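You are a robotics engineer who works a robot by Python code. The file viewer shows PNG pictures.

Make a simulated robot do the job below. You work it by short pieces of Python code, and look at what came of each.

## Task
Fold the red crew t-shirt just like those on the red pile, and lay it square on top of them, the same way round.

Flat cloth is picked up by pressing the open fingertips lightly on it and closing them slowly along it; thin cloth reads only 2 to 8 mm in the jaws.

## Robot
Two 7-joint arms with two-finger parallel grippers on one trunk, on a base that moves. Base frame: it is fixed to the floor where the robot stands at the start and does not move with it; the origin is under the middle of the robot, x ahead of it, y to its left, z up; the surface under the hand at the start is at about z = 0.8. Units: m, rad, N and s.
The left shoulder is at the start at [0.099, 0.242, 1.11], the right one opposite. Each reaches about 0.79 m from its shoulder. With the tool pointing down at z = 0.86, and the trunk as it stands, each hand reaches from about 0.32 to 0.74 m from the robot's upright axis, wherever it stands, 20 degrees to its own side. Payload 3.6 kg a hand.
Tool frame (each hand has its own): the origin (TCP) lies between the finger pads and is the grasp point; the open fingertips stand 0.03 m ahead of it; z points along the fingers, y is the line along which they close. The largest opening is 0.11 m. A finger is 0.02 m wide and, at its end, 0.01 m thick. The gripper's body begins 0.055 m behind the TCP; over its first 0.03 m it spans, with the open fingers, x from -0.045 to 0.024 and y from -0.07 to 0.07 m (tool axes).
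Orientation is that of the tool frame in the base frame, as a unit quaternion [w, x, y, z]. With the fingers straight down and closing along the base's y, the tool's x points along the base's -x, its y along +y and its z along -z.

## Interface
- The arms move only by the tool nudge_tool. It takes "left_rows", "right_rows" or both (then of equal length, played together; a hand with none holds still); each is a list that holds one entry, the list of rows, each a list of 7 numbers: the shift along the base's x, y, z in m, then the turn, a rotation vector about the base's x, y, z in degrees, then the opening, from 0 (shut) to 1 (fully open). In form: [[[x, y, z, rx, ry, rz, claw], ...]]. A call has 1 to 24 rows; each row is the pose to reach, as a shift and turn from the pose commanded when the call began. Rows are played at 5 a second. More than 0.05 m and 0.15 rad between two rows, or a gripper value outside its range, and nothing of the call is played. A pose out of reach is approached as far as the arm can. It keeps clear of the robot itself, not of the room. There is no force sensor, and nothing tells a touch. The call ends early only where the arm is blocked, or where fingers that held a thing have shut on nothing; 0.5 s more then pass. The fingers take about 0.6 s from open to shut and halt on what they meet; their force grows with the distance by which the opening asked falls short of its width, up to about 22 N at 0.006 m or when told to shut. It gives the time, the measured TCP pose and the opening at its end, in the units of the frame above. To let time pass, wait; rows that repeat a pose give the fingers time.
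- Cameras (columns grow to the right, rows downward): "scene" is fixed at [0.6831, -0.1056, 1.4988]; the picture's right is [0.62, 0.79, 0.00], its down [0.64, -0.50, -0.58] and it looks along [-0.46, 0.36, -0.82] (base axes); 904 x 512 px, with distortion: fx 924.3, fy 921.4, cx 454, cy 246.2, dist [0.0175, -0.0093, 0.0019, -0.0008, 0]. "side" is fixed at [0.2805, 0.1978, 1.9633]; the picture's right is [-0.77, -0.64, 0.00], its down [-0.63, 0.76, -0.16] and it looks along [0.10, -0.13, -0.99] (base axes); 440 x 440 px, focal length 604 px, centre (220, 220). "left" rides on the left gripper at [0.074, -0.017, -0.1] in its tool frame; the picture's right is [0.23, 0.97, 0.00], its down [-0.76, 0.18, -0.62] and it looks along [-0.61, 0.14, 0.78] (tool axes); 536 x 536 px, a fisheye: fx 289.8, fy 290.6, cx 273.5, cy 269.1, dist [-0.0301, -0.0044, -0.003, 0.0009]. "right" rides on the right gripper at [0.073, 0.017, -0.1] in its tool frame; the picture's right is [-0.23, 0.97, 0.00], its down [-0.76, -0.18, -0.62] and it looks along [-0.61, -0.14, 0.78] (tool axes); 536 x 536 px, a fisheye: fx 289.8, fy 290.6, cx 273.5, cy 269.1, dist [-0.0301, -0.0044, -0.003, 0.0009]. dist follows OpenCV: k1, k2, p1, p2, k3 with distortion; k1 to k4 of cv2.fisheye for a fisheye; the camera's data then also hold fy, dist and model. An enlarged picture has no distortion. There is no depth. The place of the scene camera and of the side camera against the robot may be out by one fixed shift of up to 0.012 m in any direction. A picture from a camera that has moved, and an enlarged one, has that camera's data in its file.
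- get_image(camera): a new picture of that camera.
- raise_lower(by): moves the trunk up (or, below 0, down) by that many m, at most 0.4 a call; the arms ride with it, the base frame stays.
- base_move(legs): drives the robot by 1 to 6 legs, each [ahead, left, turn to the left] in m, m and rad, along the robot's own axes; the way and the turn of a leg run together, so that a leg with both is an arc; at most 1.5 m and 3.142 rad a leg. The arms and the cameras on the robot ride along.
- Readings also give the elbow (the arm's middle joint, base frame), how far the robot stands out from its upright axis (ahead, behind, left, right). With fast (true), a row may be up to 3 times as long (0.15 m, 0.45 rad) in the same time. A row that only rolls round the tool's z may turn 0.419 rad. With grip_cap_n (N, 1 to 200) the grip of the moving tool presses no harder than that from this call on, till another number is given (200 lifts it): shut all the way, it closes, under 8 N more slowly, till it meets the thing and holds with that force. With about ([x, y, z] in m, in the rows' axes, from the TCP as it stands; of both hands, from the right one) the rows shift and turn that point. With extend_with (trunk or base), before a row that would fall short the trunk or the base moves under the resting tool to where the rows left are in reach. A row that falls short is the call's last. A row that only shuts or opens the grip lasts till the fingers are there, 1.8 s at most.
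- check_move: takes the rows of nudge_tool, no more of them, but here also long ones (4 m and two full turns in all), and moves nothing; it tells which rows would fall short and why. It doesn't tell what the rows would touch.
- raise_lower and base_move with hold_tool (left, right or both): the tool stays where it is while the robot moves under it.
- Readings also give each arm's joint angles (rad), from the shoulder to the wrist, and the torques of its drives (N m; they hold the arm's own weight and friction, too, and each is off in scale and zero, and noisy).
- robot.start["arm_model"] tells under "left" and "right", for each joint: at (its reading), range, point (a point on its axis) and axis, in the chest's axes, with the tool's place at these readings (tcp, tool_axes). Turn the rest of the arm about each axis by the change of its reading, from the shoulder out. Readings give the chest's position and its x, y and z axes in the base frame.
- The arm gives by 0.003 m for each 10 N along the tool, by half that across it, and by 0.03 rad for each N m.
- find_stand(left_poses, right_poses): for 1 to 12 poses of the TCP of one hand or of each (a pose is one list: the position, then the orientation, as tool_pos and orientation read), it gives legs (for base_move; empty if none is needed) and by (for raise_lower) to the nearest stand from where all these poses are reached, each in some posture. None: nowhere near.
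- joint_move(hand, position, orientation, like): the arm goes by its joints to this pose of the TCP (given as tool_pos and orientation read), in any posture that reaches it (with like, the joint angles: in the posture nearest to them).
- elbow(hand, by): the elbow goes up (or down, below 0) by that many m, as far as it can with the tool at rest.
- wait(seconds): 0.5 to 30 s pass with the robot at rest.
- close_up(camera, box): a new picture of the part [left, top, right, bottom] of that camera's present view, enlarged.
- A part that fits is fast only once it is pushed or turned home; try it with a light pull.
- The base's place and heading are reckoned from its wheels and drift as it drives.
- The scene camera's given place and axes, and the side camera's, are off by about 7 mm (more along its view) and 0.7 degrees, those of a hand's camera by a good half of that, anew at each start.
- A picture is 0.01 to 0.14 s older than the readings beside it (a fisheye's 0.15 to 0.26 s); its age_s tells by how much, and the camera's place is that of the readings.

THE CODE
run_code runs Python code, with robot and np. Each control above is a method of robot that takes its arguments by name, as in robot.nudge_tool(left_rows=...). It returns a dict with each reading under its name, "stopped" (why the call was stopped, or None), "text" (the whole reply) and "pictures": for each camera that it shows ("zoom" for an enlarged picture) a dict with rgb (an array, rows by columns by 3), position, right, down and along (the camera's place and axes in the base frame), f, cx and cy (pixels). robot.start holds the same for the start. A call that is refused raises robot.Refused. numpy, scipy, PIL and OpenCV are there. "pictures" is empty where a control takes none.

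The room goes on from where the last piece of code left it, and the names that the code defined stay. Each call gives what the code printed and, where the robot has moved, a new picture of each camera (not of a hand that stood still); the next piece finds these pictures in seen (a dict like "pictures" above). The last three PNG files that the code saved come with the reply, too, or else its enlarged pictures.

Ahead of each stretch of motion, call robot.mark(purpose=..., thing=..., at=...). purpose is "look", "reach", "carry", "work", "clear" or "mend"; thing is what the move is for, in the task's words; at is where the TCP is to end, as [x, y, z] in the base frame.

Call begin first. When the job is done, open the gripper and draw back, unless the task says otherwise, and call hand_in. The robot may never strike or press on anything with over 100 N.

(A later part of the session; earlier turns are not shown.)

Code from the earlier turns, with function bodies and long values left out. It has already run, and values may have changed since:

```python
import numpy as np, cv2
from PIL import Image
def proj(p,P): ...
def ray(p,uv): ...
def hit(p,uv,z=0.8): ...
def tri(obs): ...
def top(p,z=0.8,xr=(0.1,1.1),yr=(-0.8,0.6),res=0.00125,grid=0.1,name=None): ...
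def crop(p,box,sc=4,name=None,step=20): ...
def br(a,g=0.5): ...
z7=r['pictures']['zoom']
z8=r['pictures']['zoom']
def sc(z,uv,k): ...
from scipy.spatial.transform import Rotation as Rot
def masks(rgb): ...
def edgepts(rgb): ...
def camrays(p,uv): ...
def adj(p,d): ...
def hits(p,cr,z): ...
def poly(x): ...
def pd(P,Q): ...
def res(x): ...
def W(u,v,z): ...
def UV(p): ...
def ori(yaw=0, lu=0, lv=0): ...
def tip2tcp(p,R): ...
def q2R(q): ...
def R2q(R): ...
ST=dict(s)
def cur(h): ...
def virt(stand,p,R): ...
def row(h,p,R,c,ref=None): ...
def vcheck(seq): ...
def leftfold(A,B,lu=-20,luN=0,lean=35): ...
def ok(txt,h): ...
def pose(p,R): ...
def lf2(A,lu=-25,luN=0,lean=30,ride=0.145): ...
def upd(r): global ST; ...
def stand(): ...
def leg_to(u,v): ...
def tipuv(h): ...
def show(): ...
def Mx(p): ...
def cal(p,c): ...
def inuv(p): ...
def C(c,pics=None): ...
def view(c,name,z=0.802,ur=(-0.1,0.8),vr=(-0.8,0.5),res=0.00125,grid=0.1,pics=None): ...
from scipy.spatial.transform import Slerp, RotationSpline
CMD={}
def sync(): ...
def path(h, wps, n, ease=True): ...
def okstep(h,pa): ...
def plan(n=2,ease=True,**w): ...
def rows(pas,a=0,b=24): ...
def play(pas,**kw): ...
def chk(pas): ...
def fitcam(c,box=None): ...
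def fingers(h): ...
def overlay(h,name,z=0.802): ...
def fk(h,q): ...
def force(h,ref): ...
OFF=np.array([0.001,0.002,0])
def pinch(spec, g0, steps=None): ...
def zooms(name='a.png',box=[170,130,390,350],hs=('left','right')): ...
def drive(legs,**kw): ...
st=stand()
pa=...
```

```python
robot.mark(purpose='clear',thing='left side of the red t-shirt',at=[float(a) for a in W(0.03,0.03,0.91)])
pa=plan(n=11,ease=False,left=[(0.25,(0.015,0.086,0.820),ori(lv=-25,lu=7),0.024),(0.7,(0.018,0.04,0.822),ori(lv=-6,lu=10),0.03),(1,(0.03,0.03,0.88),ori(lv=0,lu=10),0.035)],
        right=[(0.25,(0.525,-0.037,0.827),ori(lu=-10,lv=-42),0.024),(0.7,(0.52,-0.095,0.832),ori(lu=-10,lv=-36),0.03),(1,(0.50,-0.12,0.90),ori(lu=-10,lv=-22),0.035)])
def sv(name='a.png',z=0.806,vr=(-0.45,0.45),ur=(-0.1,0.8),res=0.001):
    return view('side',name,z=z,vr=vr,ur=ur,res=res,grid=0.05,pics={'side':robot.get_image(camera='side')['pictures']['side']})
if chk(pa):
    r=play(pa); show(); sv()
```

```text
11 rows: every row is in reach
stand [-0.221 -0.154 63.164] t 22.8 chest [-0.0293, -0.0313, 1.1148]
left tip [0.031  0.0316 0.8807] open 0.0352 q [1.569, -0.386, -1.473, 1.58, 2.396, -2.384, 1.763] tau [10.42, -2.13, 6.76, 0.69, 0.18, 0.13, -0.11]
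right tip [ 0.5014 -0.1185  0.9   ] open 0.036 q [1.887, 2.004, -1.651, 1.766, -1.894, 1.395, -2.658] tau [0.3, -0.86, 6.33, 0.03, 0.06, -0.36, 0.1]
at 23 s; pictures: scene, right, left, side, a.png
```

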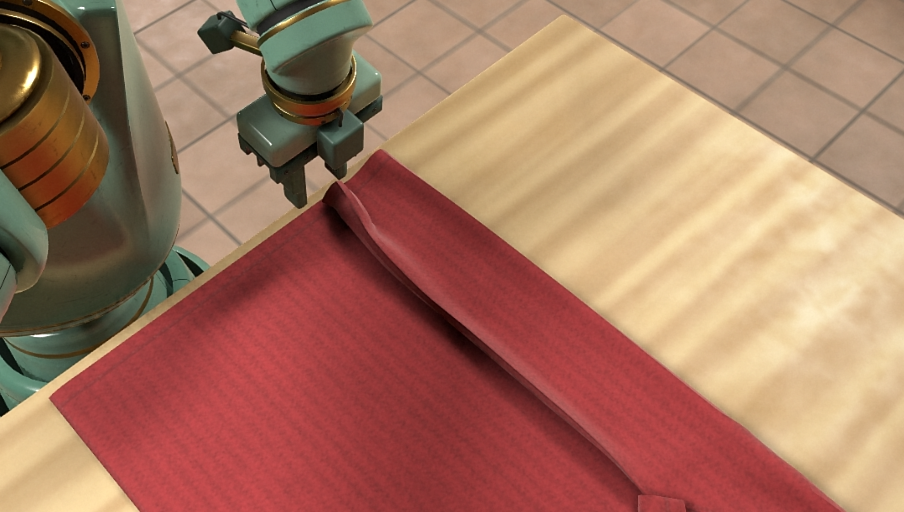

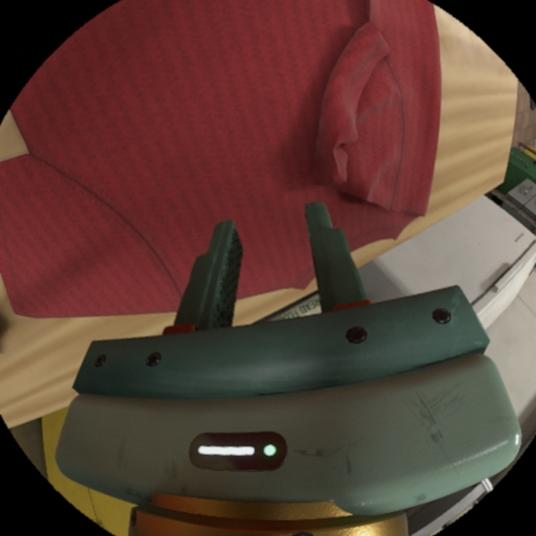

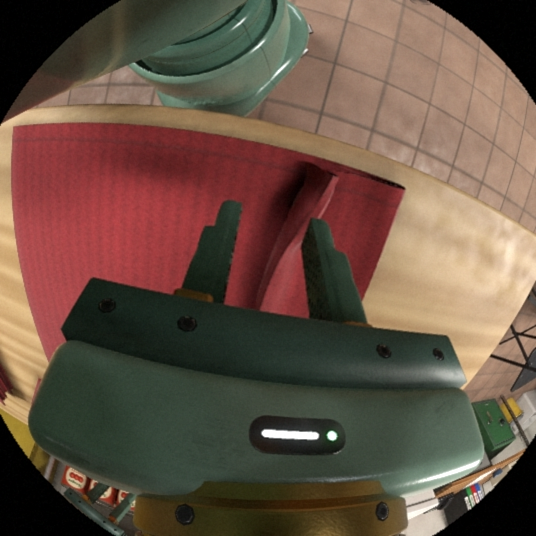

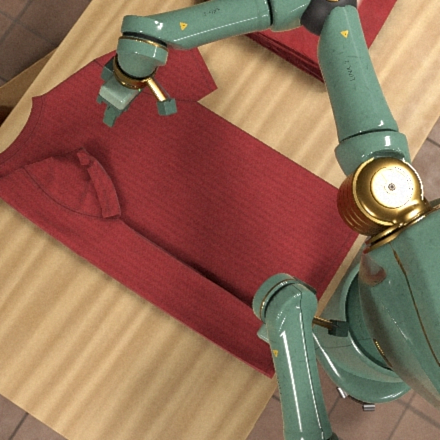

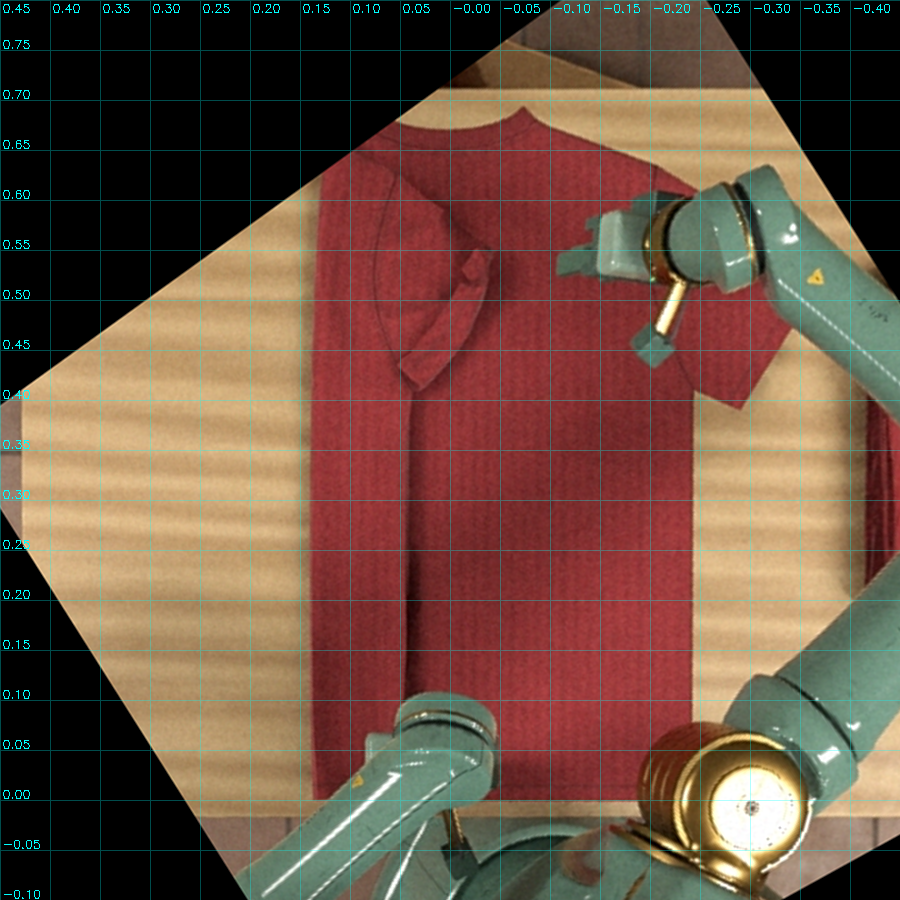

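```python
Image.fromarray(br(robot.close_up(camera='scene',box=[270,130,570,310])['pictures']['zoom']['rgb'],0.7)).save('a.png')
zl=robot.close_up(camera='left',box=[240,140,410,310])['pictures']['zoom']; zr=robot.close_up(camera='right',box=[270,20,470,220])['pictures']['zoom']
Image.fromarray(br(np.hstack([zl['rgb'],zr['rgb']]),0.7)).resize((1608,804),Image.BICUBIC).save('b.png')
zs=robot.close_up(camera='side',box=[20,130,140,250])['pictures']['zoom']
Image.fromarray(br(zs['rgb'],0.7)).resize((880,880),Image.BICUBIC).save('c.png')
```

```text
at 23 s; pictures: a.png, b.png, c.png
```

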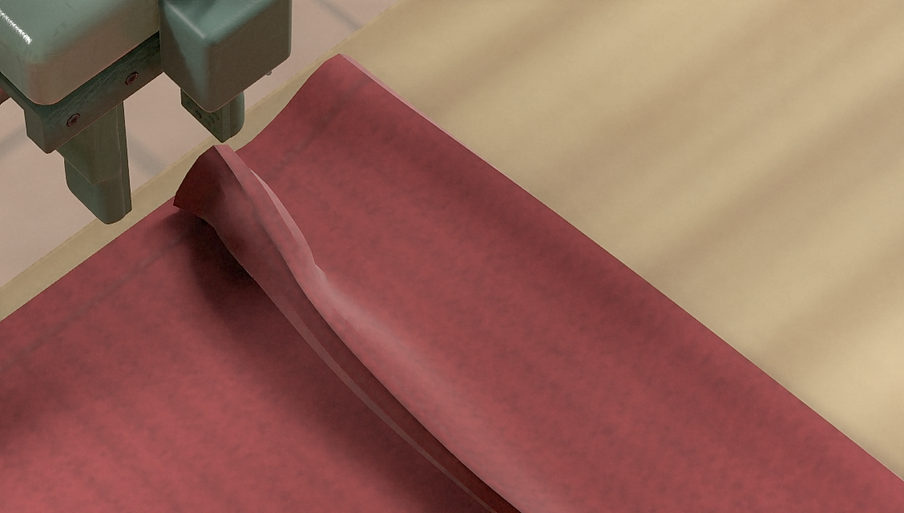

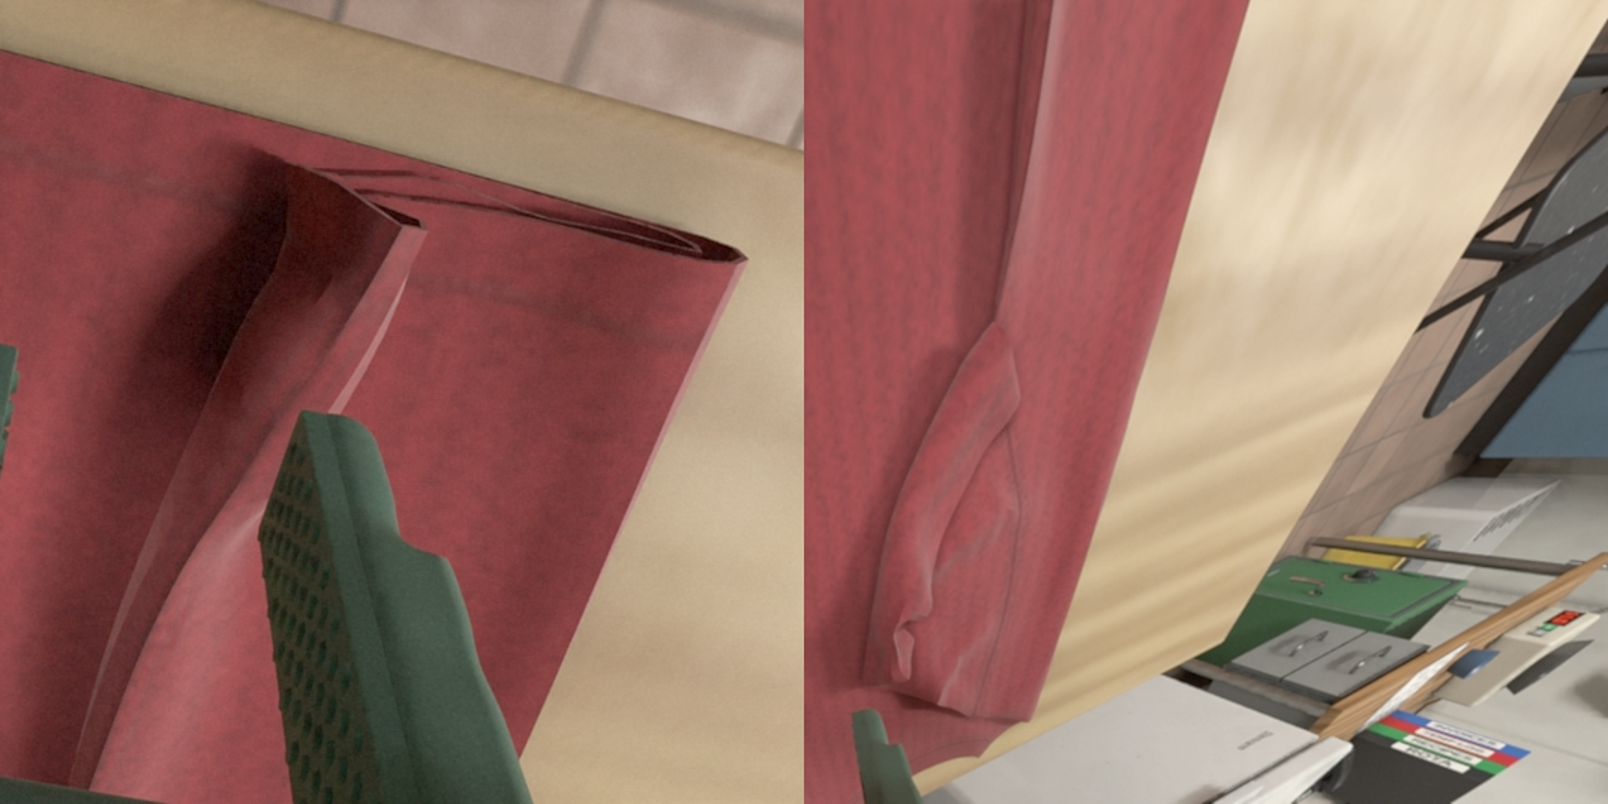

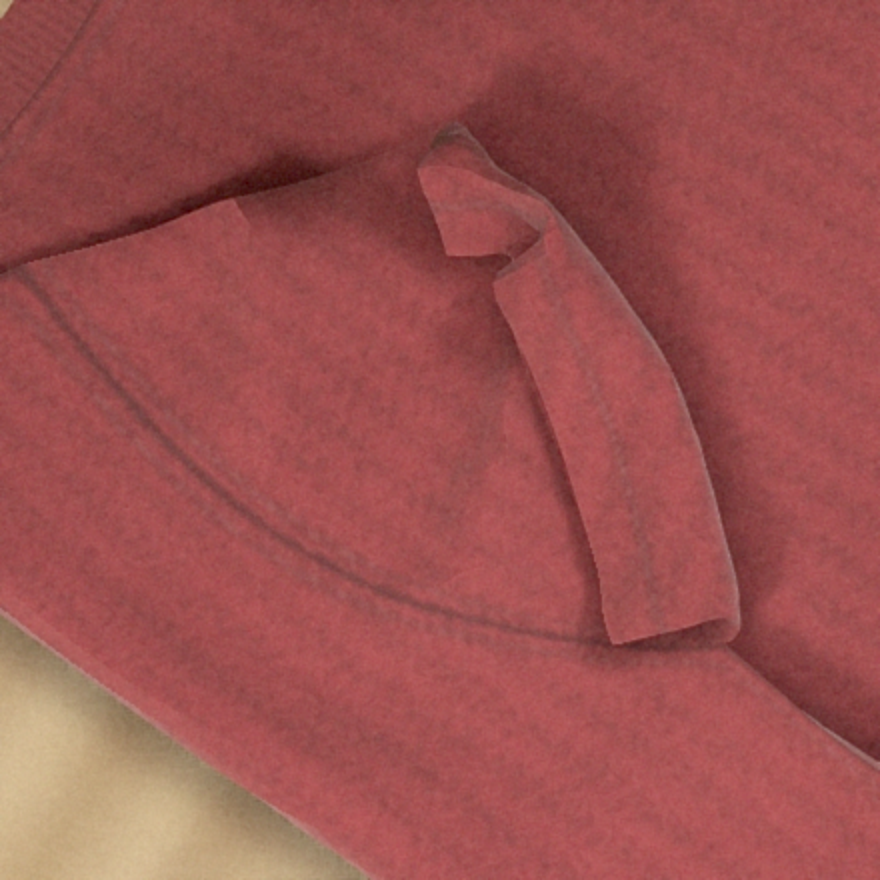

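```python
robot.mark(purpose='work',thing='left cuff and side edge of the red t-shirt, smoothed flat',at=[float(a) for a in W(0.03,0.0,0.845)])
pa=plan(n=14,left=[(0.55,(0.03,0.10,0.865),ori(lv=-6,lu=7),0.012),(1,(0.03,0.102,0.816),ori(lv=-6,lu=7),0.012)],
        right=[(0.65,(0.495,0.045,0.875),ori(yaw=48),0.075),(1,(0.497,0.05,0.8135),ori(yaw=55),0.075)])
if chk(pa):
    r=play(pa); show(); print([force(h,ST) for h in('left','right')])
```

```text
14 rows: right hand would fall short: row 7, 8, 9, 10, 11, 12, 13, 14 (row 7: joint 7 at its end (1 is at the shoulder); short by 0.01 m and 0.087 rad; another posture of the arm reaches the last pose; with extend_with the robot looks for a place from which the rows are in reach)
at 23 s; pictures: scene, side
```

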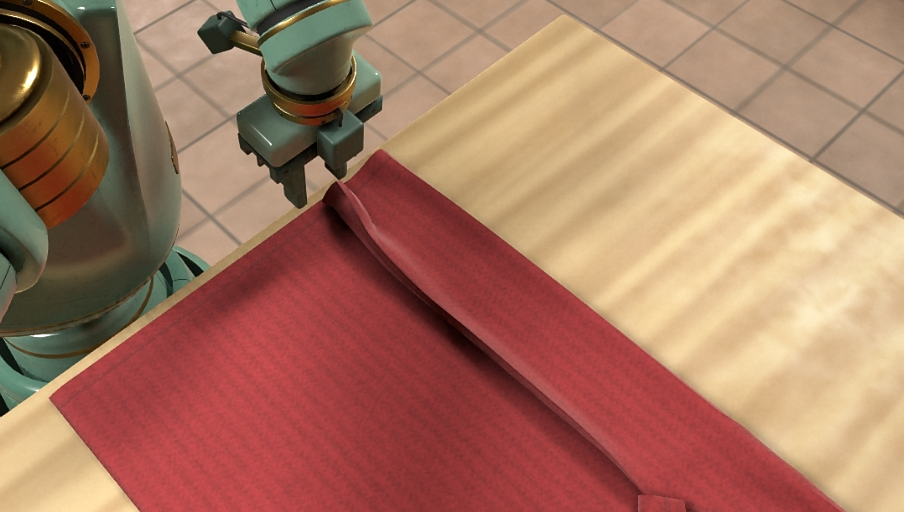

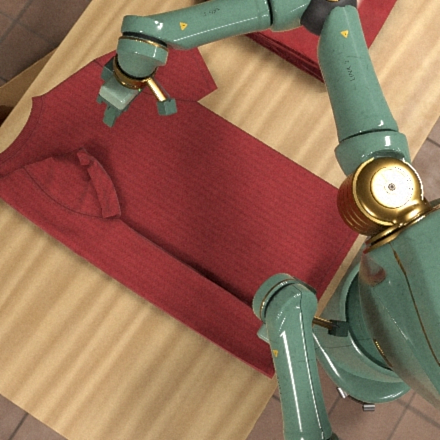

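```python
pa=plan(n=10,left=[(0.55,(0.03,0.10,0.865),ori(lv=-6,lu=7),0.012),(1,(0.03,0.102,0.816),ori(lv=-6,lu=7),0.012)],
        right=[(0.62,(0.51,0.07,0.875),ori(yaw=12),0.10),(1,(0.516,0.074,0.816),ori(yaw=12),0.10)])
if chk(pa):
    r=play(pa); show()
    pb=plan(n=10,left=[(0.35,(0.03,0.07,0.813),ori(lv=0,lu=9),0.012),(0.8,(0.03,0.02,0.811),ori(lv=6,lu=12),0.012),(1,(0.03,0.005,0.83),ori(lv=8,lu=12),0.012)],
        right=[(0.35,(0.493,0.015,0.813),ori(yaw=12),0.10),(0.85,(0.448,-0.085,0.812),ori(yaw=8),0.10),(1,(0.44,-0.105,0.83),ori(yaw=5),0.10)])
    chk(pb); zooms()
```

```text
10 rows: every row is in reach
stand [-0.221 -0.154 63.164] t 25.3 chest [-0.0288, -0.0311, 1.1141]
left tip [0.0312 0.104  0.816 ] open 0.0112 q [1.468, -0.239, -1.56, 1.599, 2.105, -2.307, 1.571] tau [11.32, -3.0, 6.81, 0.97, -0.01, 0.09, -0.13]
right tip [0.5166 0.0757 0.8156] open 0.1001 q [1.686, 1.134, -1.67, 1.084, -2.012, 1.641, -2.794] tau [11.83, 1.7, 4.77, -0.37, -0.05, -0.03, 0.1]
10 rows: every row is in reach
at 25 s; pictures: scene, right, left, side, a.png
```

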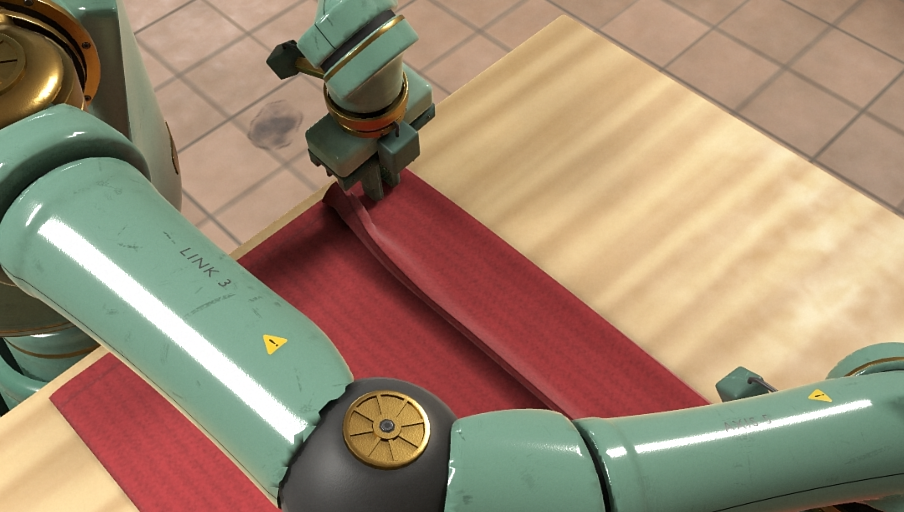

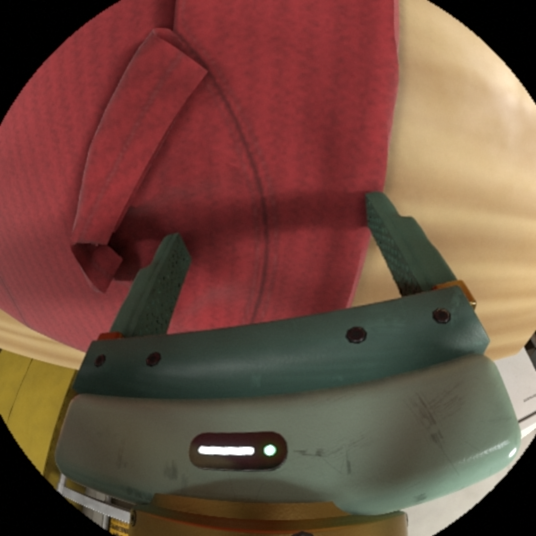

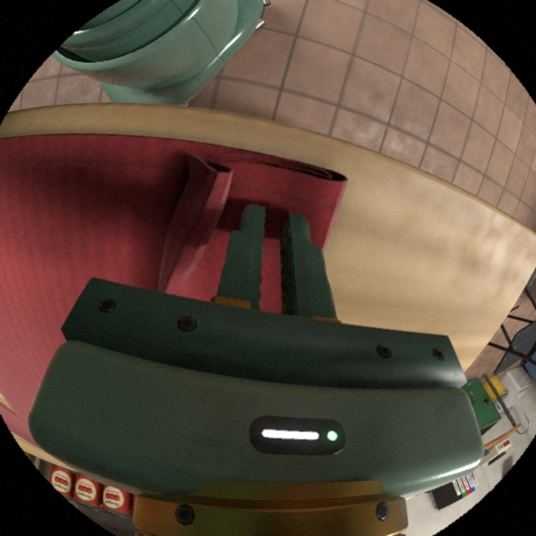

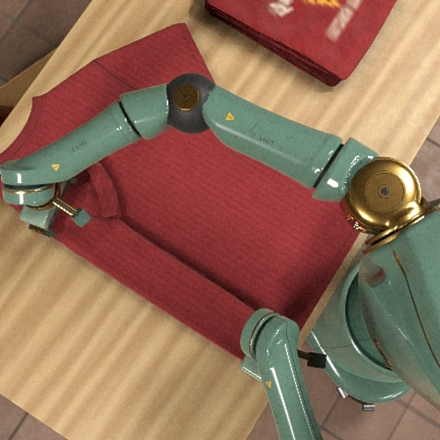

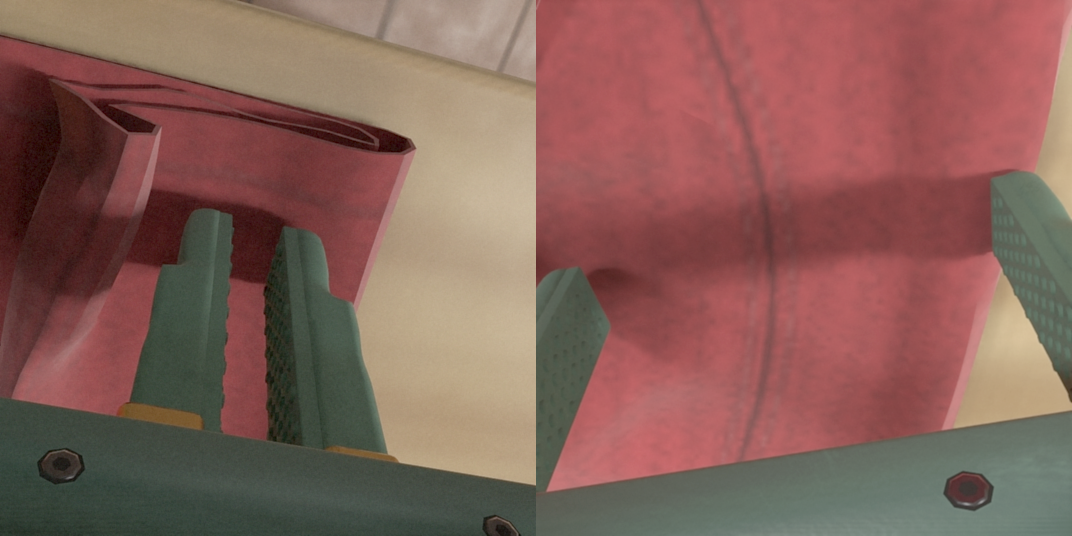

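```python
show()
pb=plan(n=12,left=[(0.3,(0.027,0.07,0.814),ori(lv=0,lu=9),0.012),(0.75,(0.025,0.02,0.812),ori(lv=6,lu=12),0.012),(1,(0.03,0.0,0.86),ori(lv=8,lu=12),0.012)],
        right=[(0.3,(0.497,0.015,0.815),ori(yaw=12),0.10),(0.75,(0.45,-0.085,0.813),ori(yaw=8),0.10),(1,(0.44,-0.115,0.86),ori(yaw=5),0.10)])
if chk(pb):
    r=play(pb); show(); sv()
```

```text
stand [-0.221 -0.154 63.164] t 25.3 chest [-0.0288, -0.0311, 1.1141]
left tip [0.0312 0.104  0.816 ] open 0.0112 q [1.468, -0.239, -1.56, 1.599, 2.105, -2.307, 1.571] tau [11.32, -3.0, 6.81, 0.97, -0.01, 0.09, -0.13]
right tip [0.5166 0.0757 0.8156] open 0.1001 q [1.686, 1.134, -1.67, 1.084, -2.012, 1.641, -2.794] tau [11.83, 1.7, 4.77, -0.37, -0.05, -0.03, 0.1]
12 rows: every row is in reach
stand [-0.221 -0.154 63.164] t 28.2 chest [-0.0289, -0.0317, 1.115]
left tip [0.0308 0.0017 0.8602] open 0.0112 q [1.482, -0.398, -1.489, 1.532, 2.346, -2.271, 1.651] tau [9.97, -3.27, 6.72, 1.07, 0.28, 0.22, -0.1]
right tip [ 0.4405 -0.1142  0.8604] open 0.1001 q [1.695, 1.827, -1.593, 1.845, -2.115, 1.747, -2.651] tau [1.79, 0.83, 5.95, -0.78, -0.06, 0.06, 0.02]
at 28 s; pictures: scene, right, left, side, a.png
```

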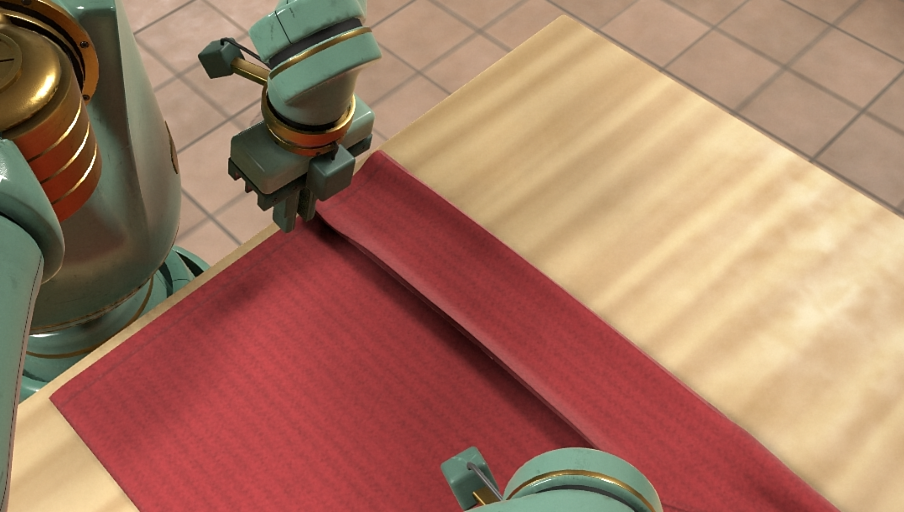

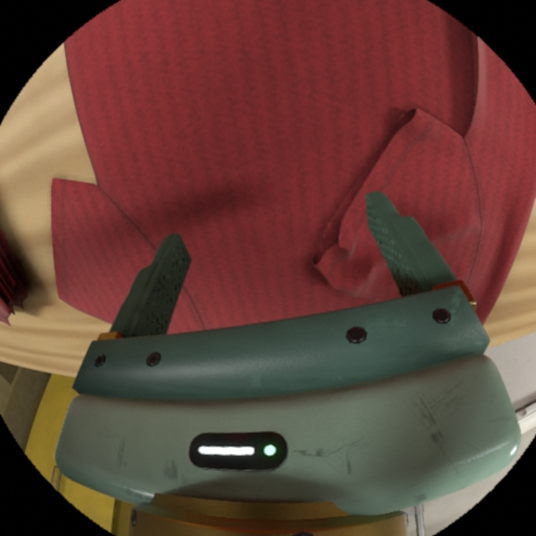

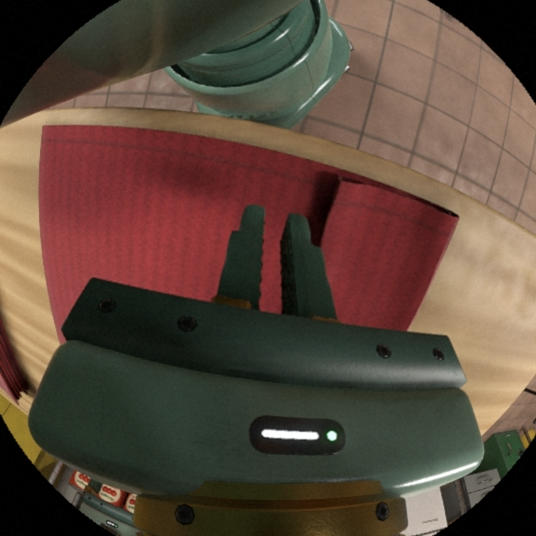

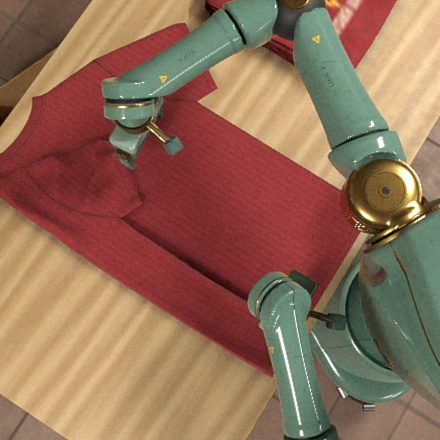

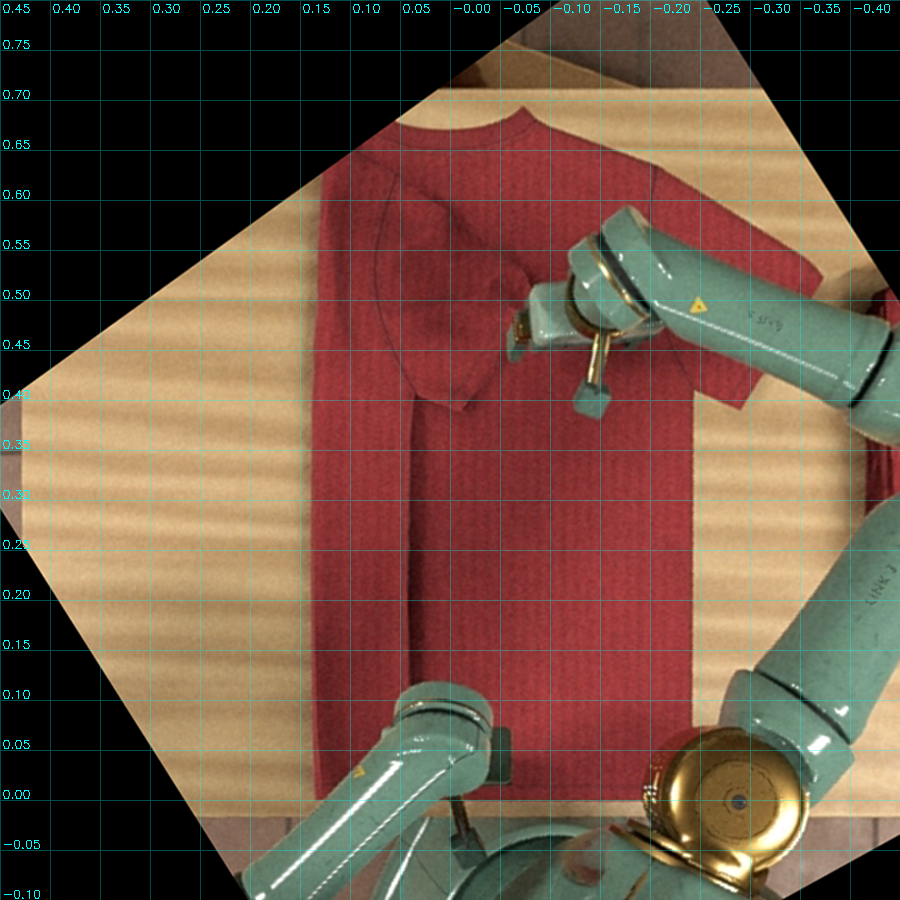

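```python
A2=(-0.222,0.065,-63)
def asif(st,p,R):
    # shirt-frame tip pose wanted at stand st -> shirt-frame tip pose to take now, before driving
    P,RR=virt(st,W(*p),R); return tuple(UV(P)-OFF),RR
pl,Rl=asif(A2,(0.50,-0.33,0.92),ori(lu=-20)); pr,Rr=asif(A2,(0.02,-0.217,0.91),ori())
print(pl,pr)
l0=tipuv('left'); r0=tipuv('right')
Rlm=Slerp([0,1],Rot.concatenate([CMD['left'][1],Rl]))(0.45); Rrm=Slerp([0,1],Rot.concatenate([CMD['right'][1],Rr]))(0.45)
pa=plan(n=16,left=[(0.45,(-0.06,0.30,0.93),Rlm,0.025),(1,pl,Rl,0.034)],right=[(0.45,(0.28,0.02,0.93),Rrm,0.06),(1,pr,Rr,0.034)])
robot.mark(purpose='reach',thing='right hem corner and right sleeve of the red t-shirt',at=[float(a) for a in W(0.015,-0.217,0.83)])
okk=chk(pa)
Lp=C('left',{'left':seen['left']})
def arc_to(st):
    u,v,h=stand(); dth=np.radians(st[2]-h); ch=np.array([st[0]-u,st[1]-v,0]); k=1 if abs(dth)<1e-4 else (dth/2)/np.sin(dth/2)
    b=Rot.from_euler('z',-(np.radians(h)+dth/2)).apply(ch)*k; return [float(b[0]),float(b[1]),float(dth)]
print(arc_to(A2))
if okk:
    r=play(pa); show()
```

```text
(np.float64(-0.3295439984980642), np.float64(0.659829090400783), np.float64(0.9199999999999999)) (np.float64(-0.13752354006357156), np.float64(0.2056296369195979), np.float64(0.9099999999999999))
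21 rows: every row is in reach
[-0.0003705970359666125, 0.270603895843197, -2.2019807150682293]
stand [-0.221 -0.154 63.164] t 33.8 chest [-0.0293, -0.0303, 1.1134]
left tip [-0.3283  0.6618  0.9201] open 0.0343 q [1.733, 0.693, -1.347, 0.894, 1.707, -1.925, 1.887] tau [17.74, 0.57, 5.23, 0.11, -0.21, -0.03, -0.03]
right tip [-0.136   0.2072  0.9099] open 0.034 q [1.855, -0.037, -1.553, 1.808, -2.126, 1.909, -3.009] tau [11.34, 0.63, 5.79, -0.36, -0.01, -0.07, 0.03]
at 34 s; pictures: scene, right, left, side
```

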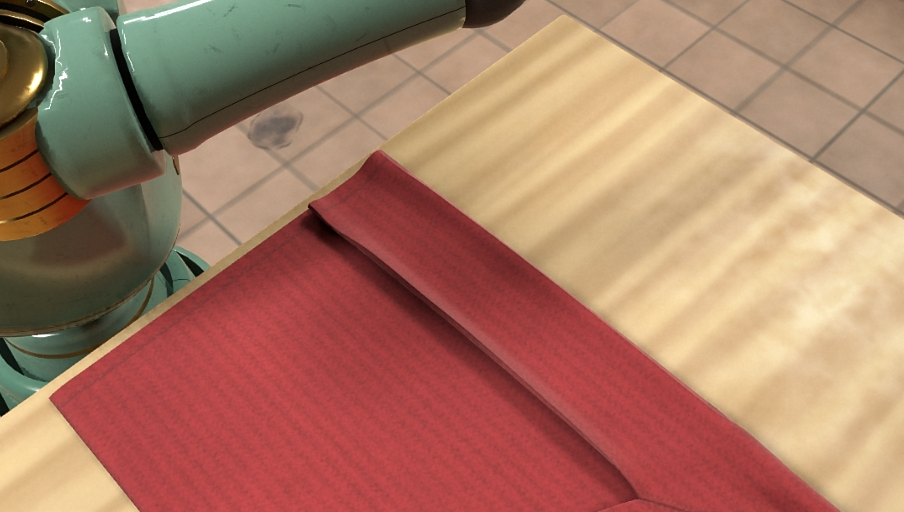

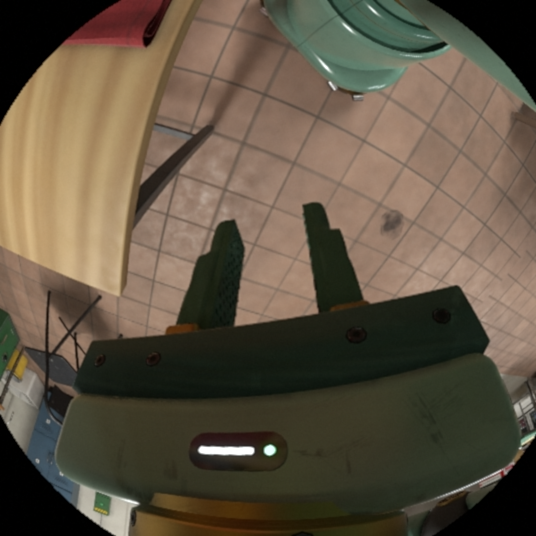

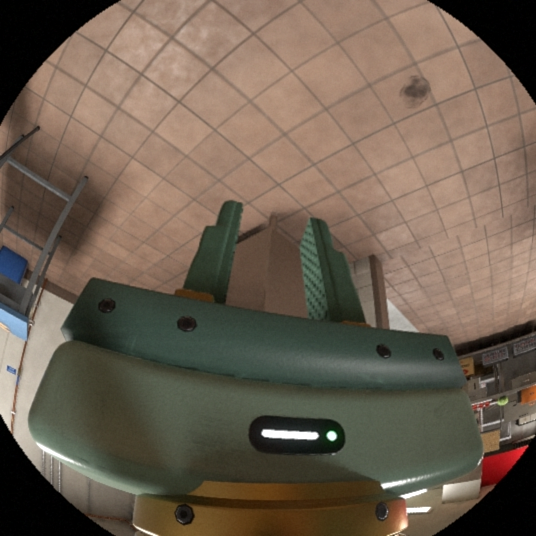

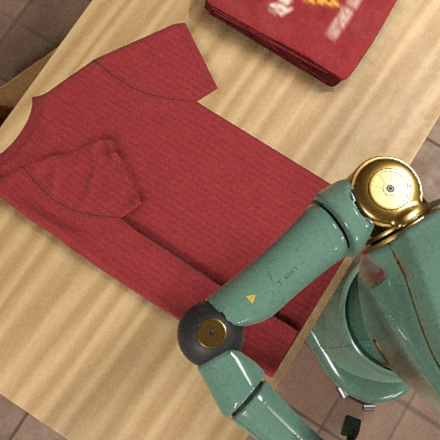

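```python
L=C('left'); R_=C('right')
print('ladder',hit(L,(86,178),0).round(2),hit(L,(38,129),0).round(2),'cabinet',hit(L,(273,215),0).round(2),'stand',hit(R_,(100,297),0).round(2),hit(R_,(50,291),0).round(2))
def ori2(yaw=0,lu=0,lv=0): return ori(yaw=yaw,lu=lu,lv=lv)
def rf(A,yw,lean,luN,ride=0.10):
    B=(A[0],A[1]+ride,A[2])
    return [(A,dict(right=((0.015,-0.217,0.87),ori(yaw=yw/2)),left=((0.527,-0.34,0.87),ori(lu=-20)))),
(A,dict(right=((0.015,-0.217,0.83),ori(yaw=yw)),left=((0.527,-0.34,0.83),ori(lu=-20)))),
(A,dict(right=((0.015,-0.217,0.80),ori(yaw=yw)),left=((0.527,-0.34,0.803),ori(lu=-20)))),
(A,dict(right=((0.015,-0.188,0.828),ori(yaw=yw,lv=10)),left=((0.527,-0.19,0.957),ori(lu=-18,lv=15)))),
(B,dict(right=((0.015,-0.083,0.82),ori(yaw=yw,lv=lean,lu=luN)),left=((0.527,0.03,0.826),ori(lu=-10,lv=42)))),
(B,dict(right=((0.025,-0.01,0.812),ori(yaw=yw,lv=-6,lu=12)),left=((0.45,0.085,0.813),ori(yaw=-30))))]
for yw,lean,luN in[(-170,25,7),(-170,30,7),(-10,20,5)]:
    print(yw,lean,vcheck(rf(A2,yw,lean,luN))['text'])
```

```text
ladder [-0.14  1.96  0.  ] [0.28 1.83 0.  ] cabinet [-1.04  1.38  0.  ] stand [0.42 1.49 0.  ] [0.84 1.64 0.  ]
-170 25 every row is in reach
-170 30 every row is in reach
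-10 20 every row is in reach
at 34 s; pictures: scene, side
```

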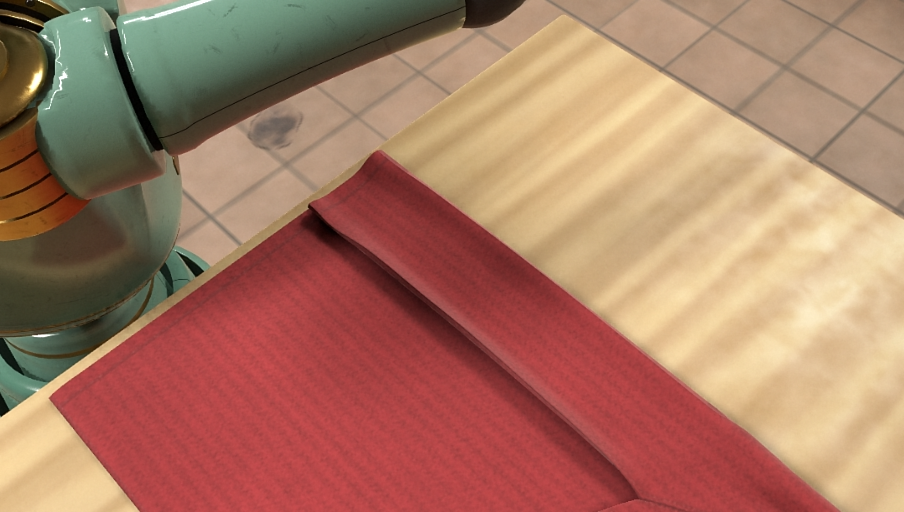

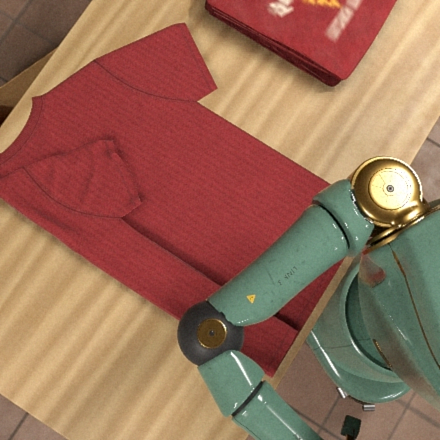

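```python
r=drive([arc_to(A2)]); show()
def fitoff(c,z=0.8025,rad=0.4,shift=(0,0.004)):
    p=C(c,{c:robot.get_image(camera=c)['pictures'][c]}); e=edgepts(p['rgb'])[::2]; cr=camrays(p,e); H=hits(p,cr,z)[:,:2]
    return H
view('left','a.png',ur=(0.2,0.8),vr=(-0.8,0.1),res=0.001,grid=0.05)
view('right','b.png',ur=(-0.1,0.3),vr=(-0.5,0.1),res=0.0007,grid=0.05)
sv('c.png',z=0.803)
```

```text
stand [ -0.222   0.068 -61.569] t 43.8 chest [-0.0364, 0.0478, 1.1129]
left tip [ 0.5066 -0.306   0.9202] open 0.0343 q [1.733, 0.691, -1.347, 0.894, 1.707, -1.927, 1.887] tau [17.1, 1.58, 5.3, 0.16, -0.25, -0.02, -0.09]
right tip [ 0.0235 -0.207   0.9098] open 0.034 q [1.855, -0.037, -1.553, 1.808, -2.126, 1.909, -3.009] tau [11.99, 0.47, 5.9, -0.78, -0.02, -0.01, 0.04]
at 44 s; pictures: scene, right, left, side, a.png, b.png, c.png
```

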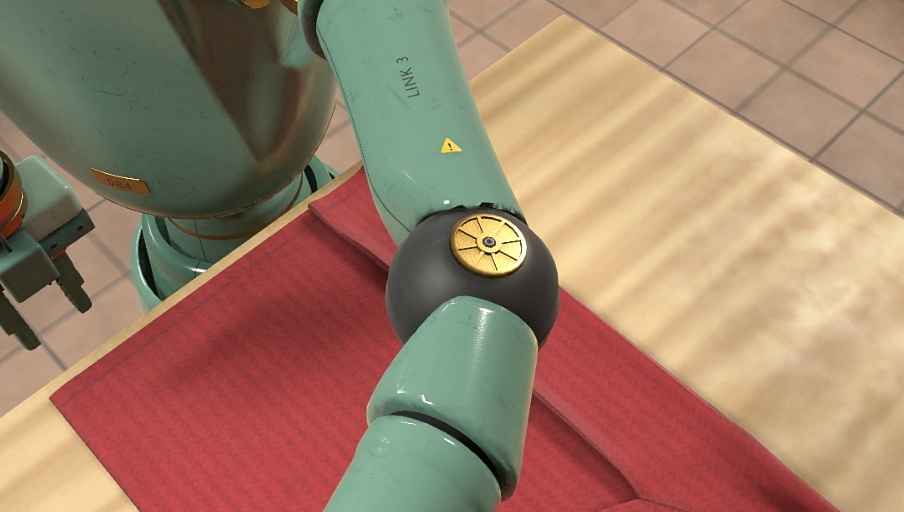

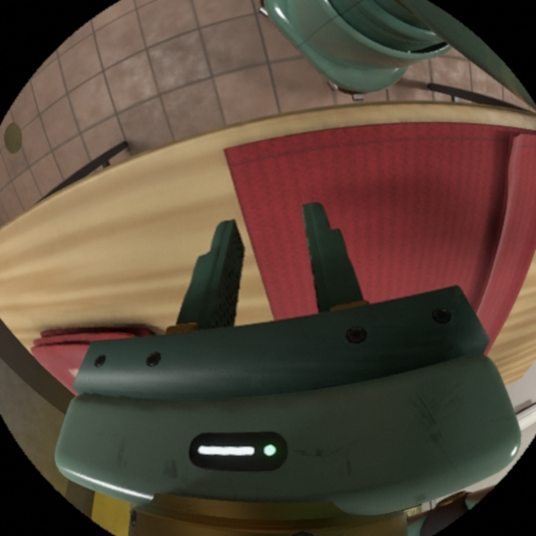

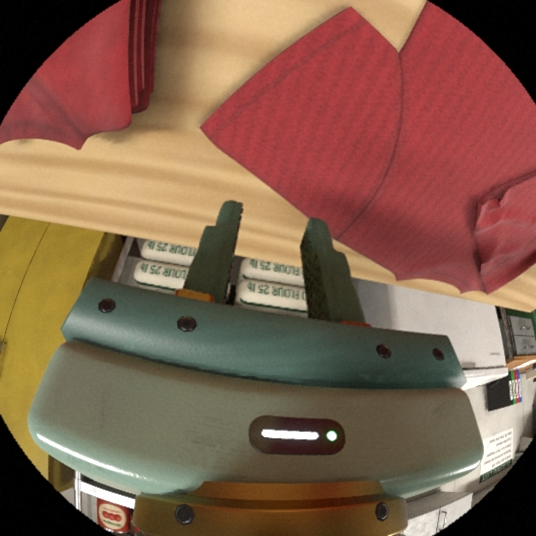

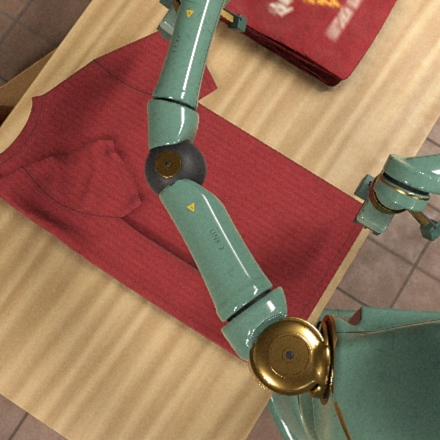

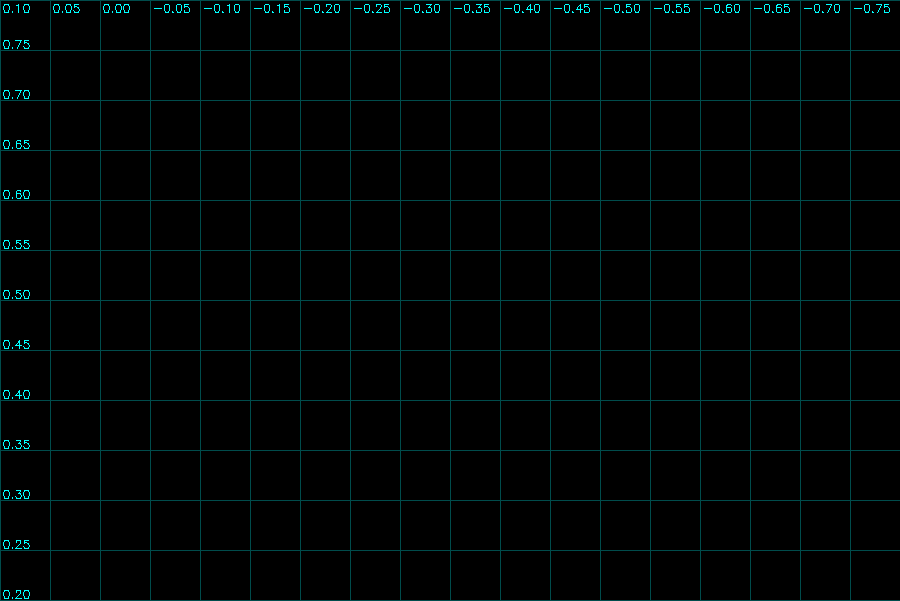

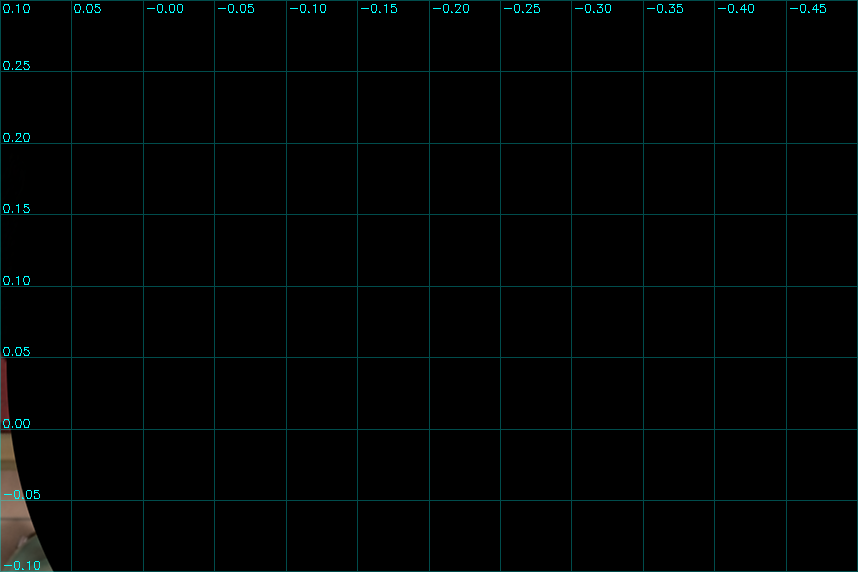

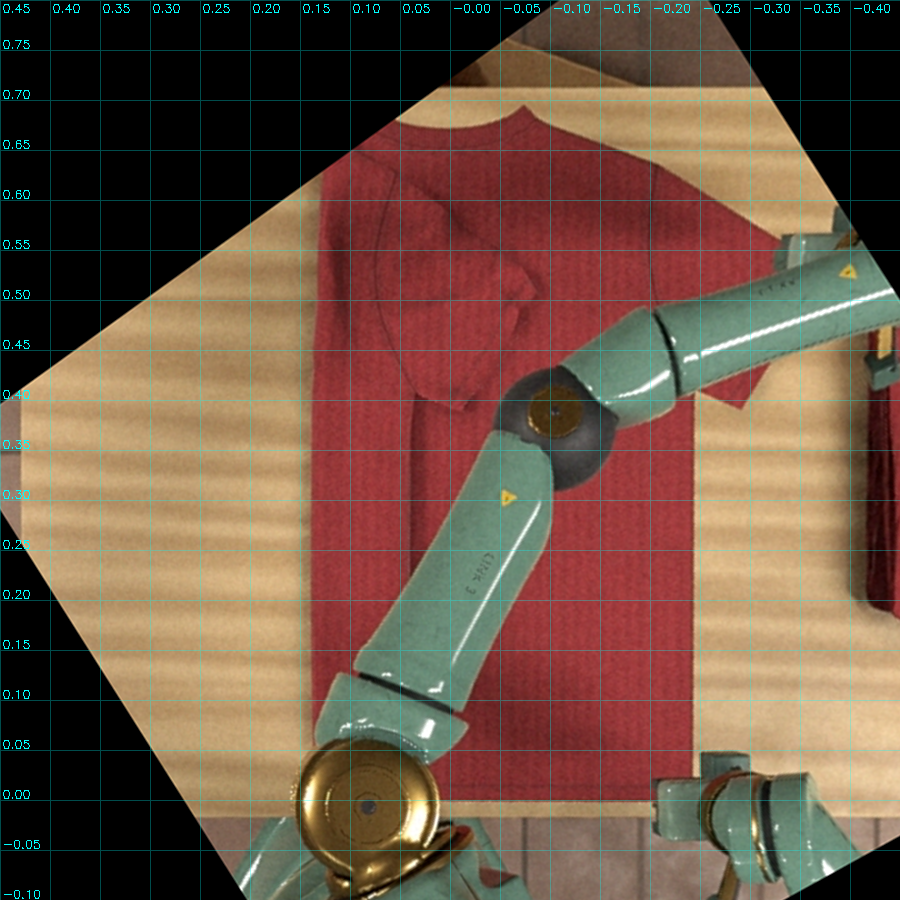

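```python
def now(c): return C(c,{c:robot.get_image(camera=c)['pictures'][c]})
L=now('left');R_=now('right')
print('hem corner',hit(R_,(224,150),0.803).round(4),'fixed',hit(now('scene'),(49,398),0.803).round(4))
print('side edge',hit(R_,(272,312),0.803).round(4),'hem',hit(R_,(480,123),0.803).round(4))
print('sleeve',[hit(L,uv,0.803).round(4) for uv in[(201,128),(351,7),(400,54),(397,280)]])
top(L,z=0.854,xr=(0.35,0.65),yr=(-0.75,-0.3),res=0.0005,grid=0.05,name='a.png')
print('pile collar tip',tri([(L,(80,149)),(inuv(cal(z8,'left')),(457/2,850/2))]))
print('pile shoulder corner',tri([(L,(130,125)),(inuv(cal(z8,'left')),(490/2,775/2)),(inuv(cal(z7,'right')),(931/2,1008/2))]))
```

```text
hem corner [ 1.000e-04 -2.431e-01  8.030e-01] fixed [ 0.0011 -0.2416  0.803 ]
side edge [ 0.1954 -0.2421  0.803 ] hem [-0.0033 -0.0009  0.803 ]
sleeve [array([ 0.5371, -0.3715,  0.803 ]), array([ 0.4004, -0.2885,  0.803 ]), array([ 0.4202, -0.2423,  0.803 ]), array([ 0.6986, -0.0719,  0.803 ])]
pile collar tip (array([ 0.53734395, -0.46941457,  0.84801443]), [np.float64(0.0027798939156268242), np.float64(0.0027798939156268533)])
pile shoulder corner (array([ 0.50168352, -0.4144256 ,  0.85592659]), [np.float64(0.005500062732459138), np.float64(0.0011687509218826304), np.float64(0.004595705517137928)])
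at 44 s; pictures: a.png
```

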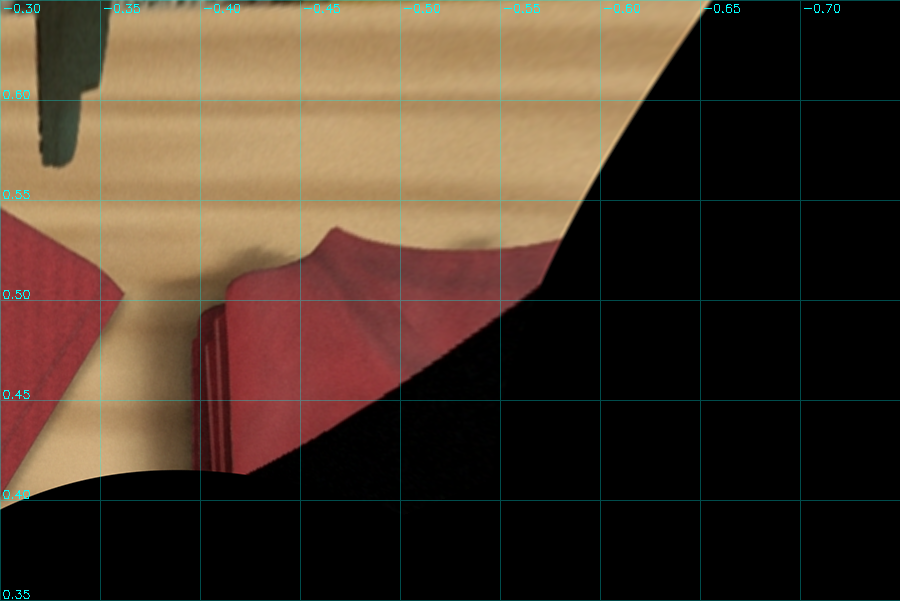

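```python
OFF=np.zeros(3)
pa=plan(n=6,right=[(1,(0.016,-0.2185,0.822),ori(yaw=-9),0.034)],left=[(1,(0.531,-0.337,0.825),ori(lu=-20),0.034)])
def refresh():
    for c in('left','right','side','scene'): seen[c]=robot.get_image(camera=c)['pictures'][c]
if chk(pa):
    r=play(pa); show(); refresh(); REF=dict(ST)
    Image.fromarray(np.hstack([overlay('left',None,0.804),overlay('right',None,0.804)])).save('a.png')
```

```text
6 rows: left hand would fall short: row 6 (row 6: the arm is stretched; short by 0.011 m and 0.0 rad; the last pose is in reach with the trunk moved by -0.15 m; with extend_with the robot looks for a place from which the rows are in reach)
at 44 s; pictures: scene, side
```

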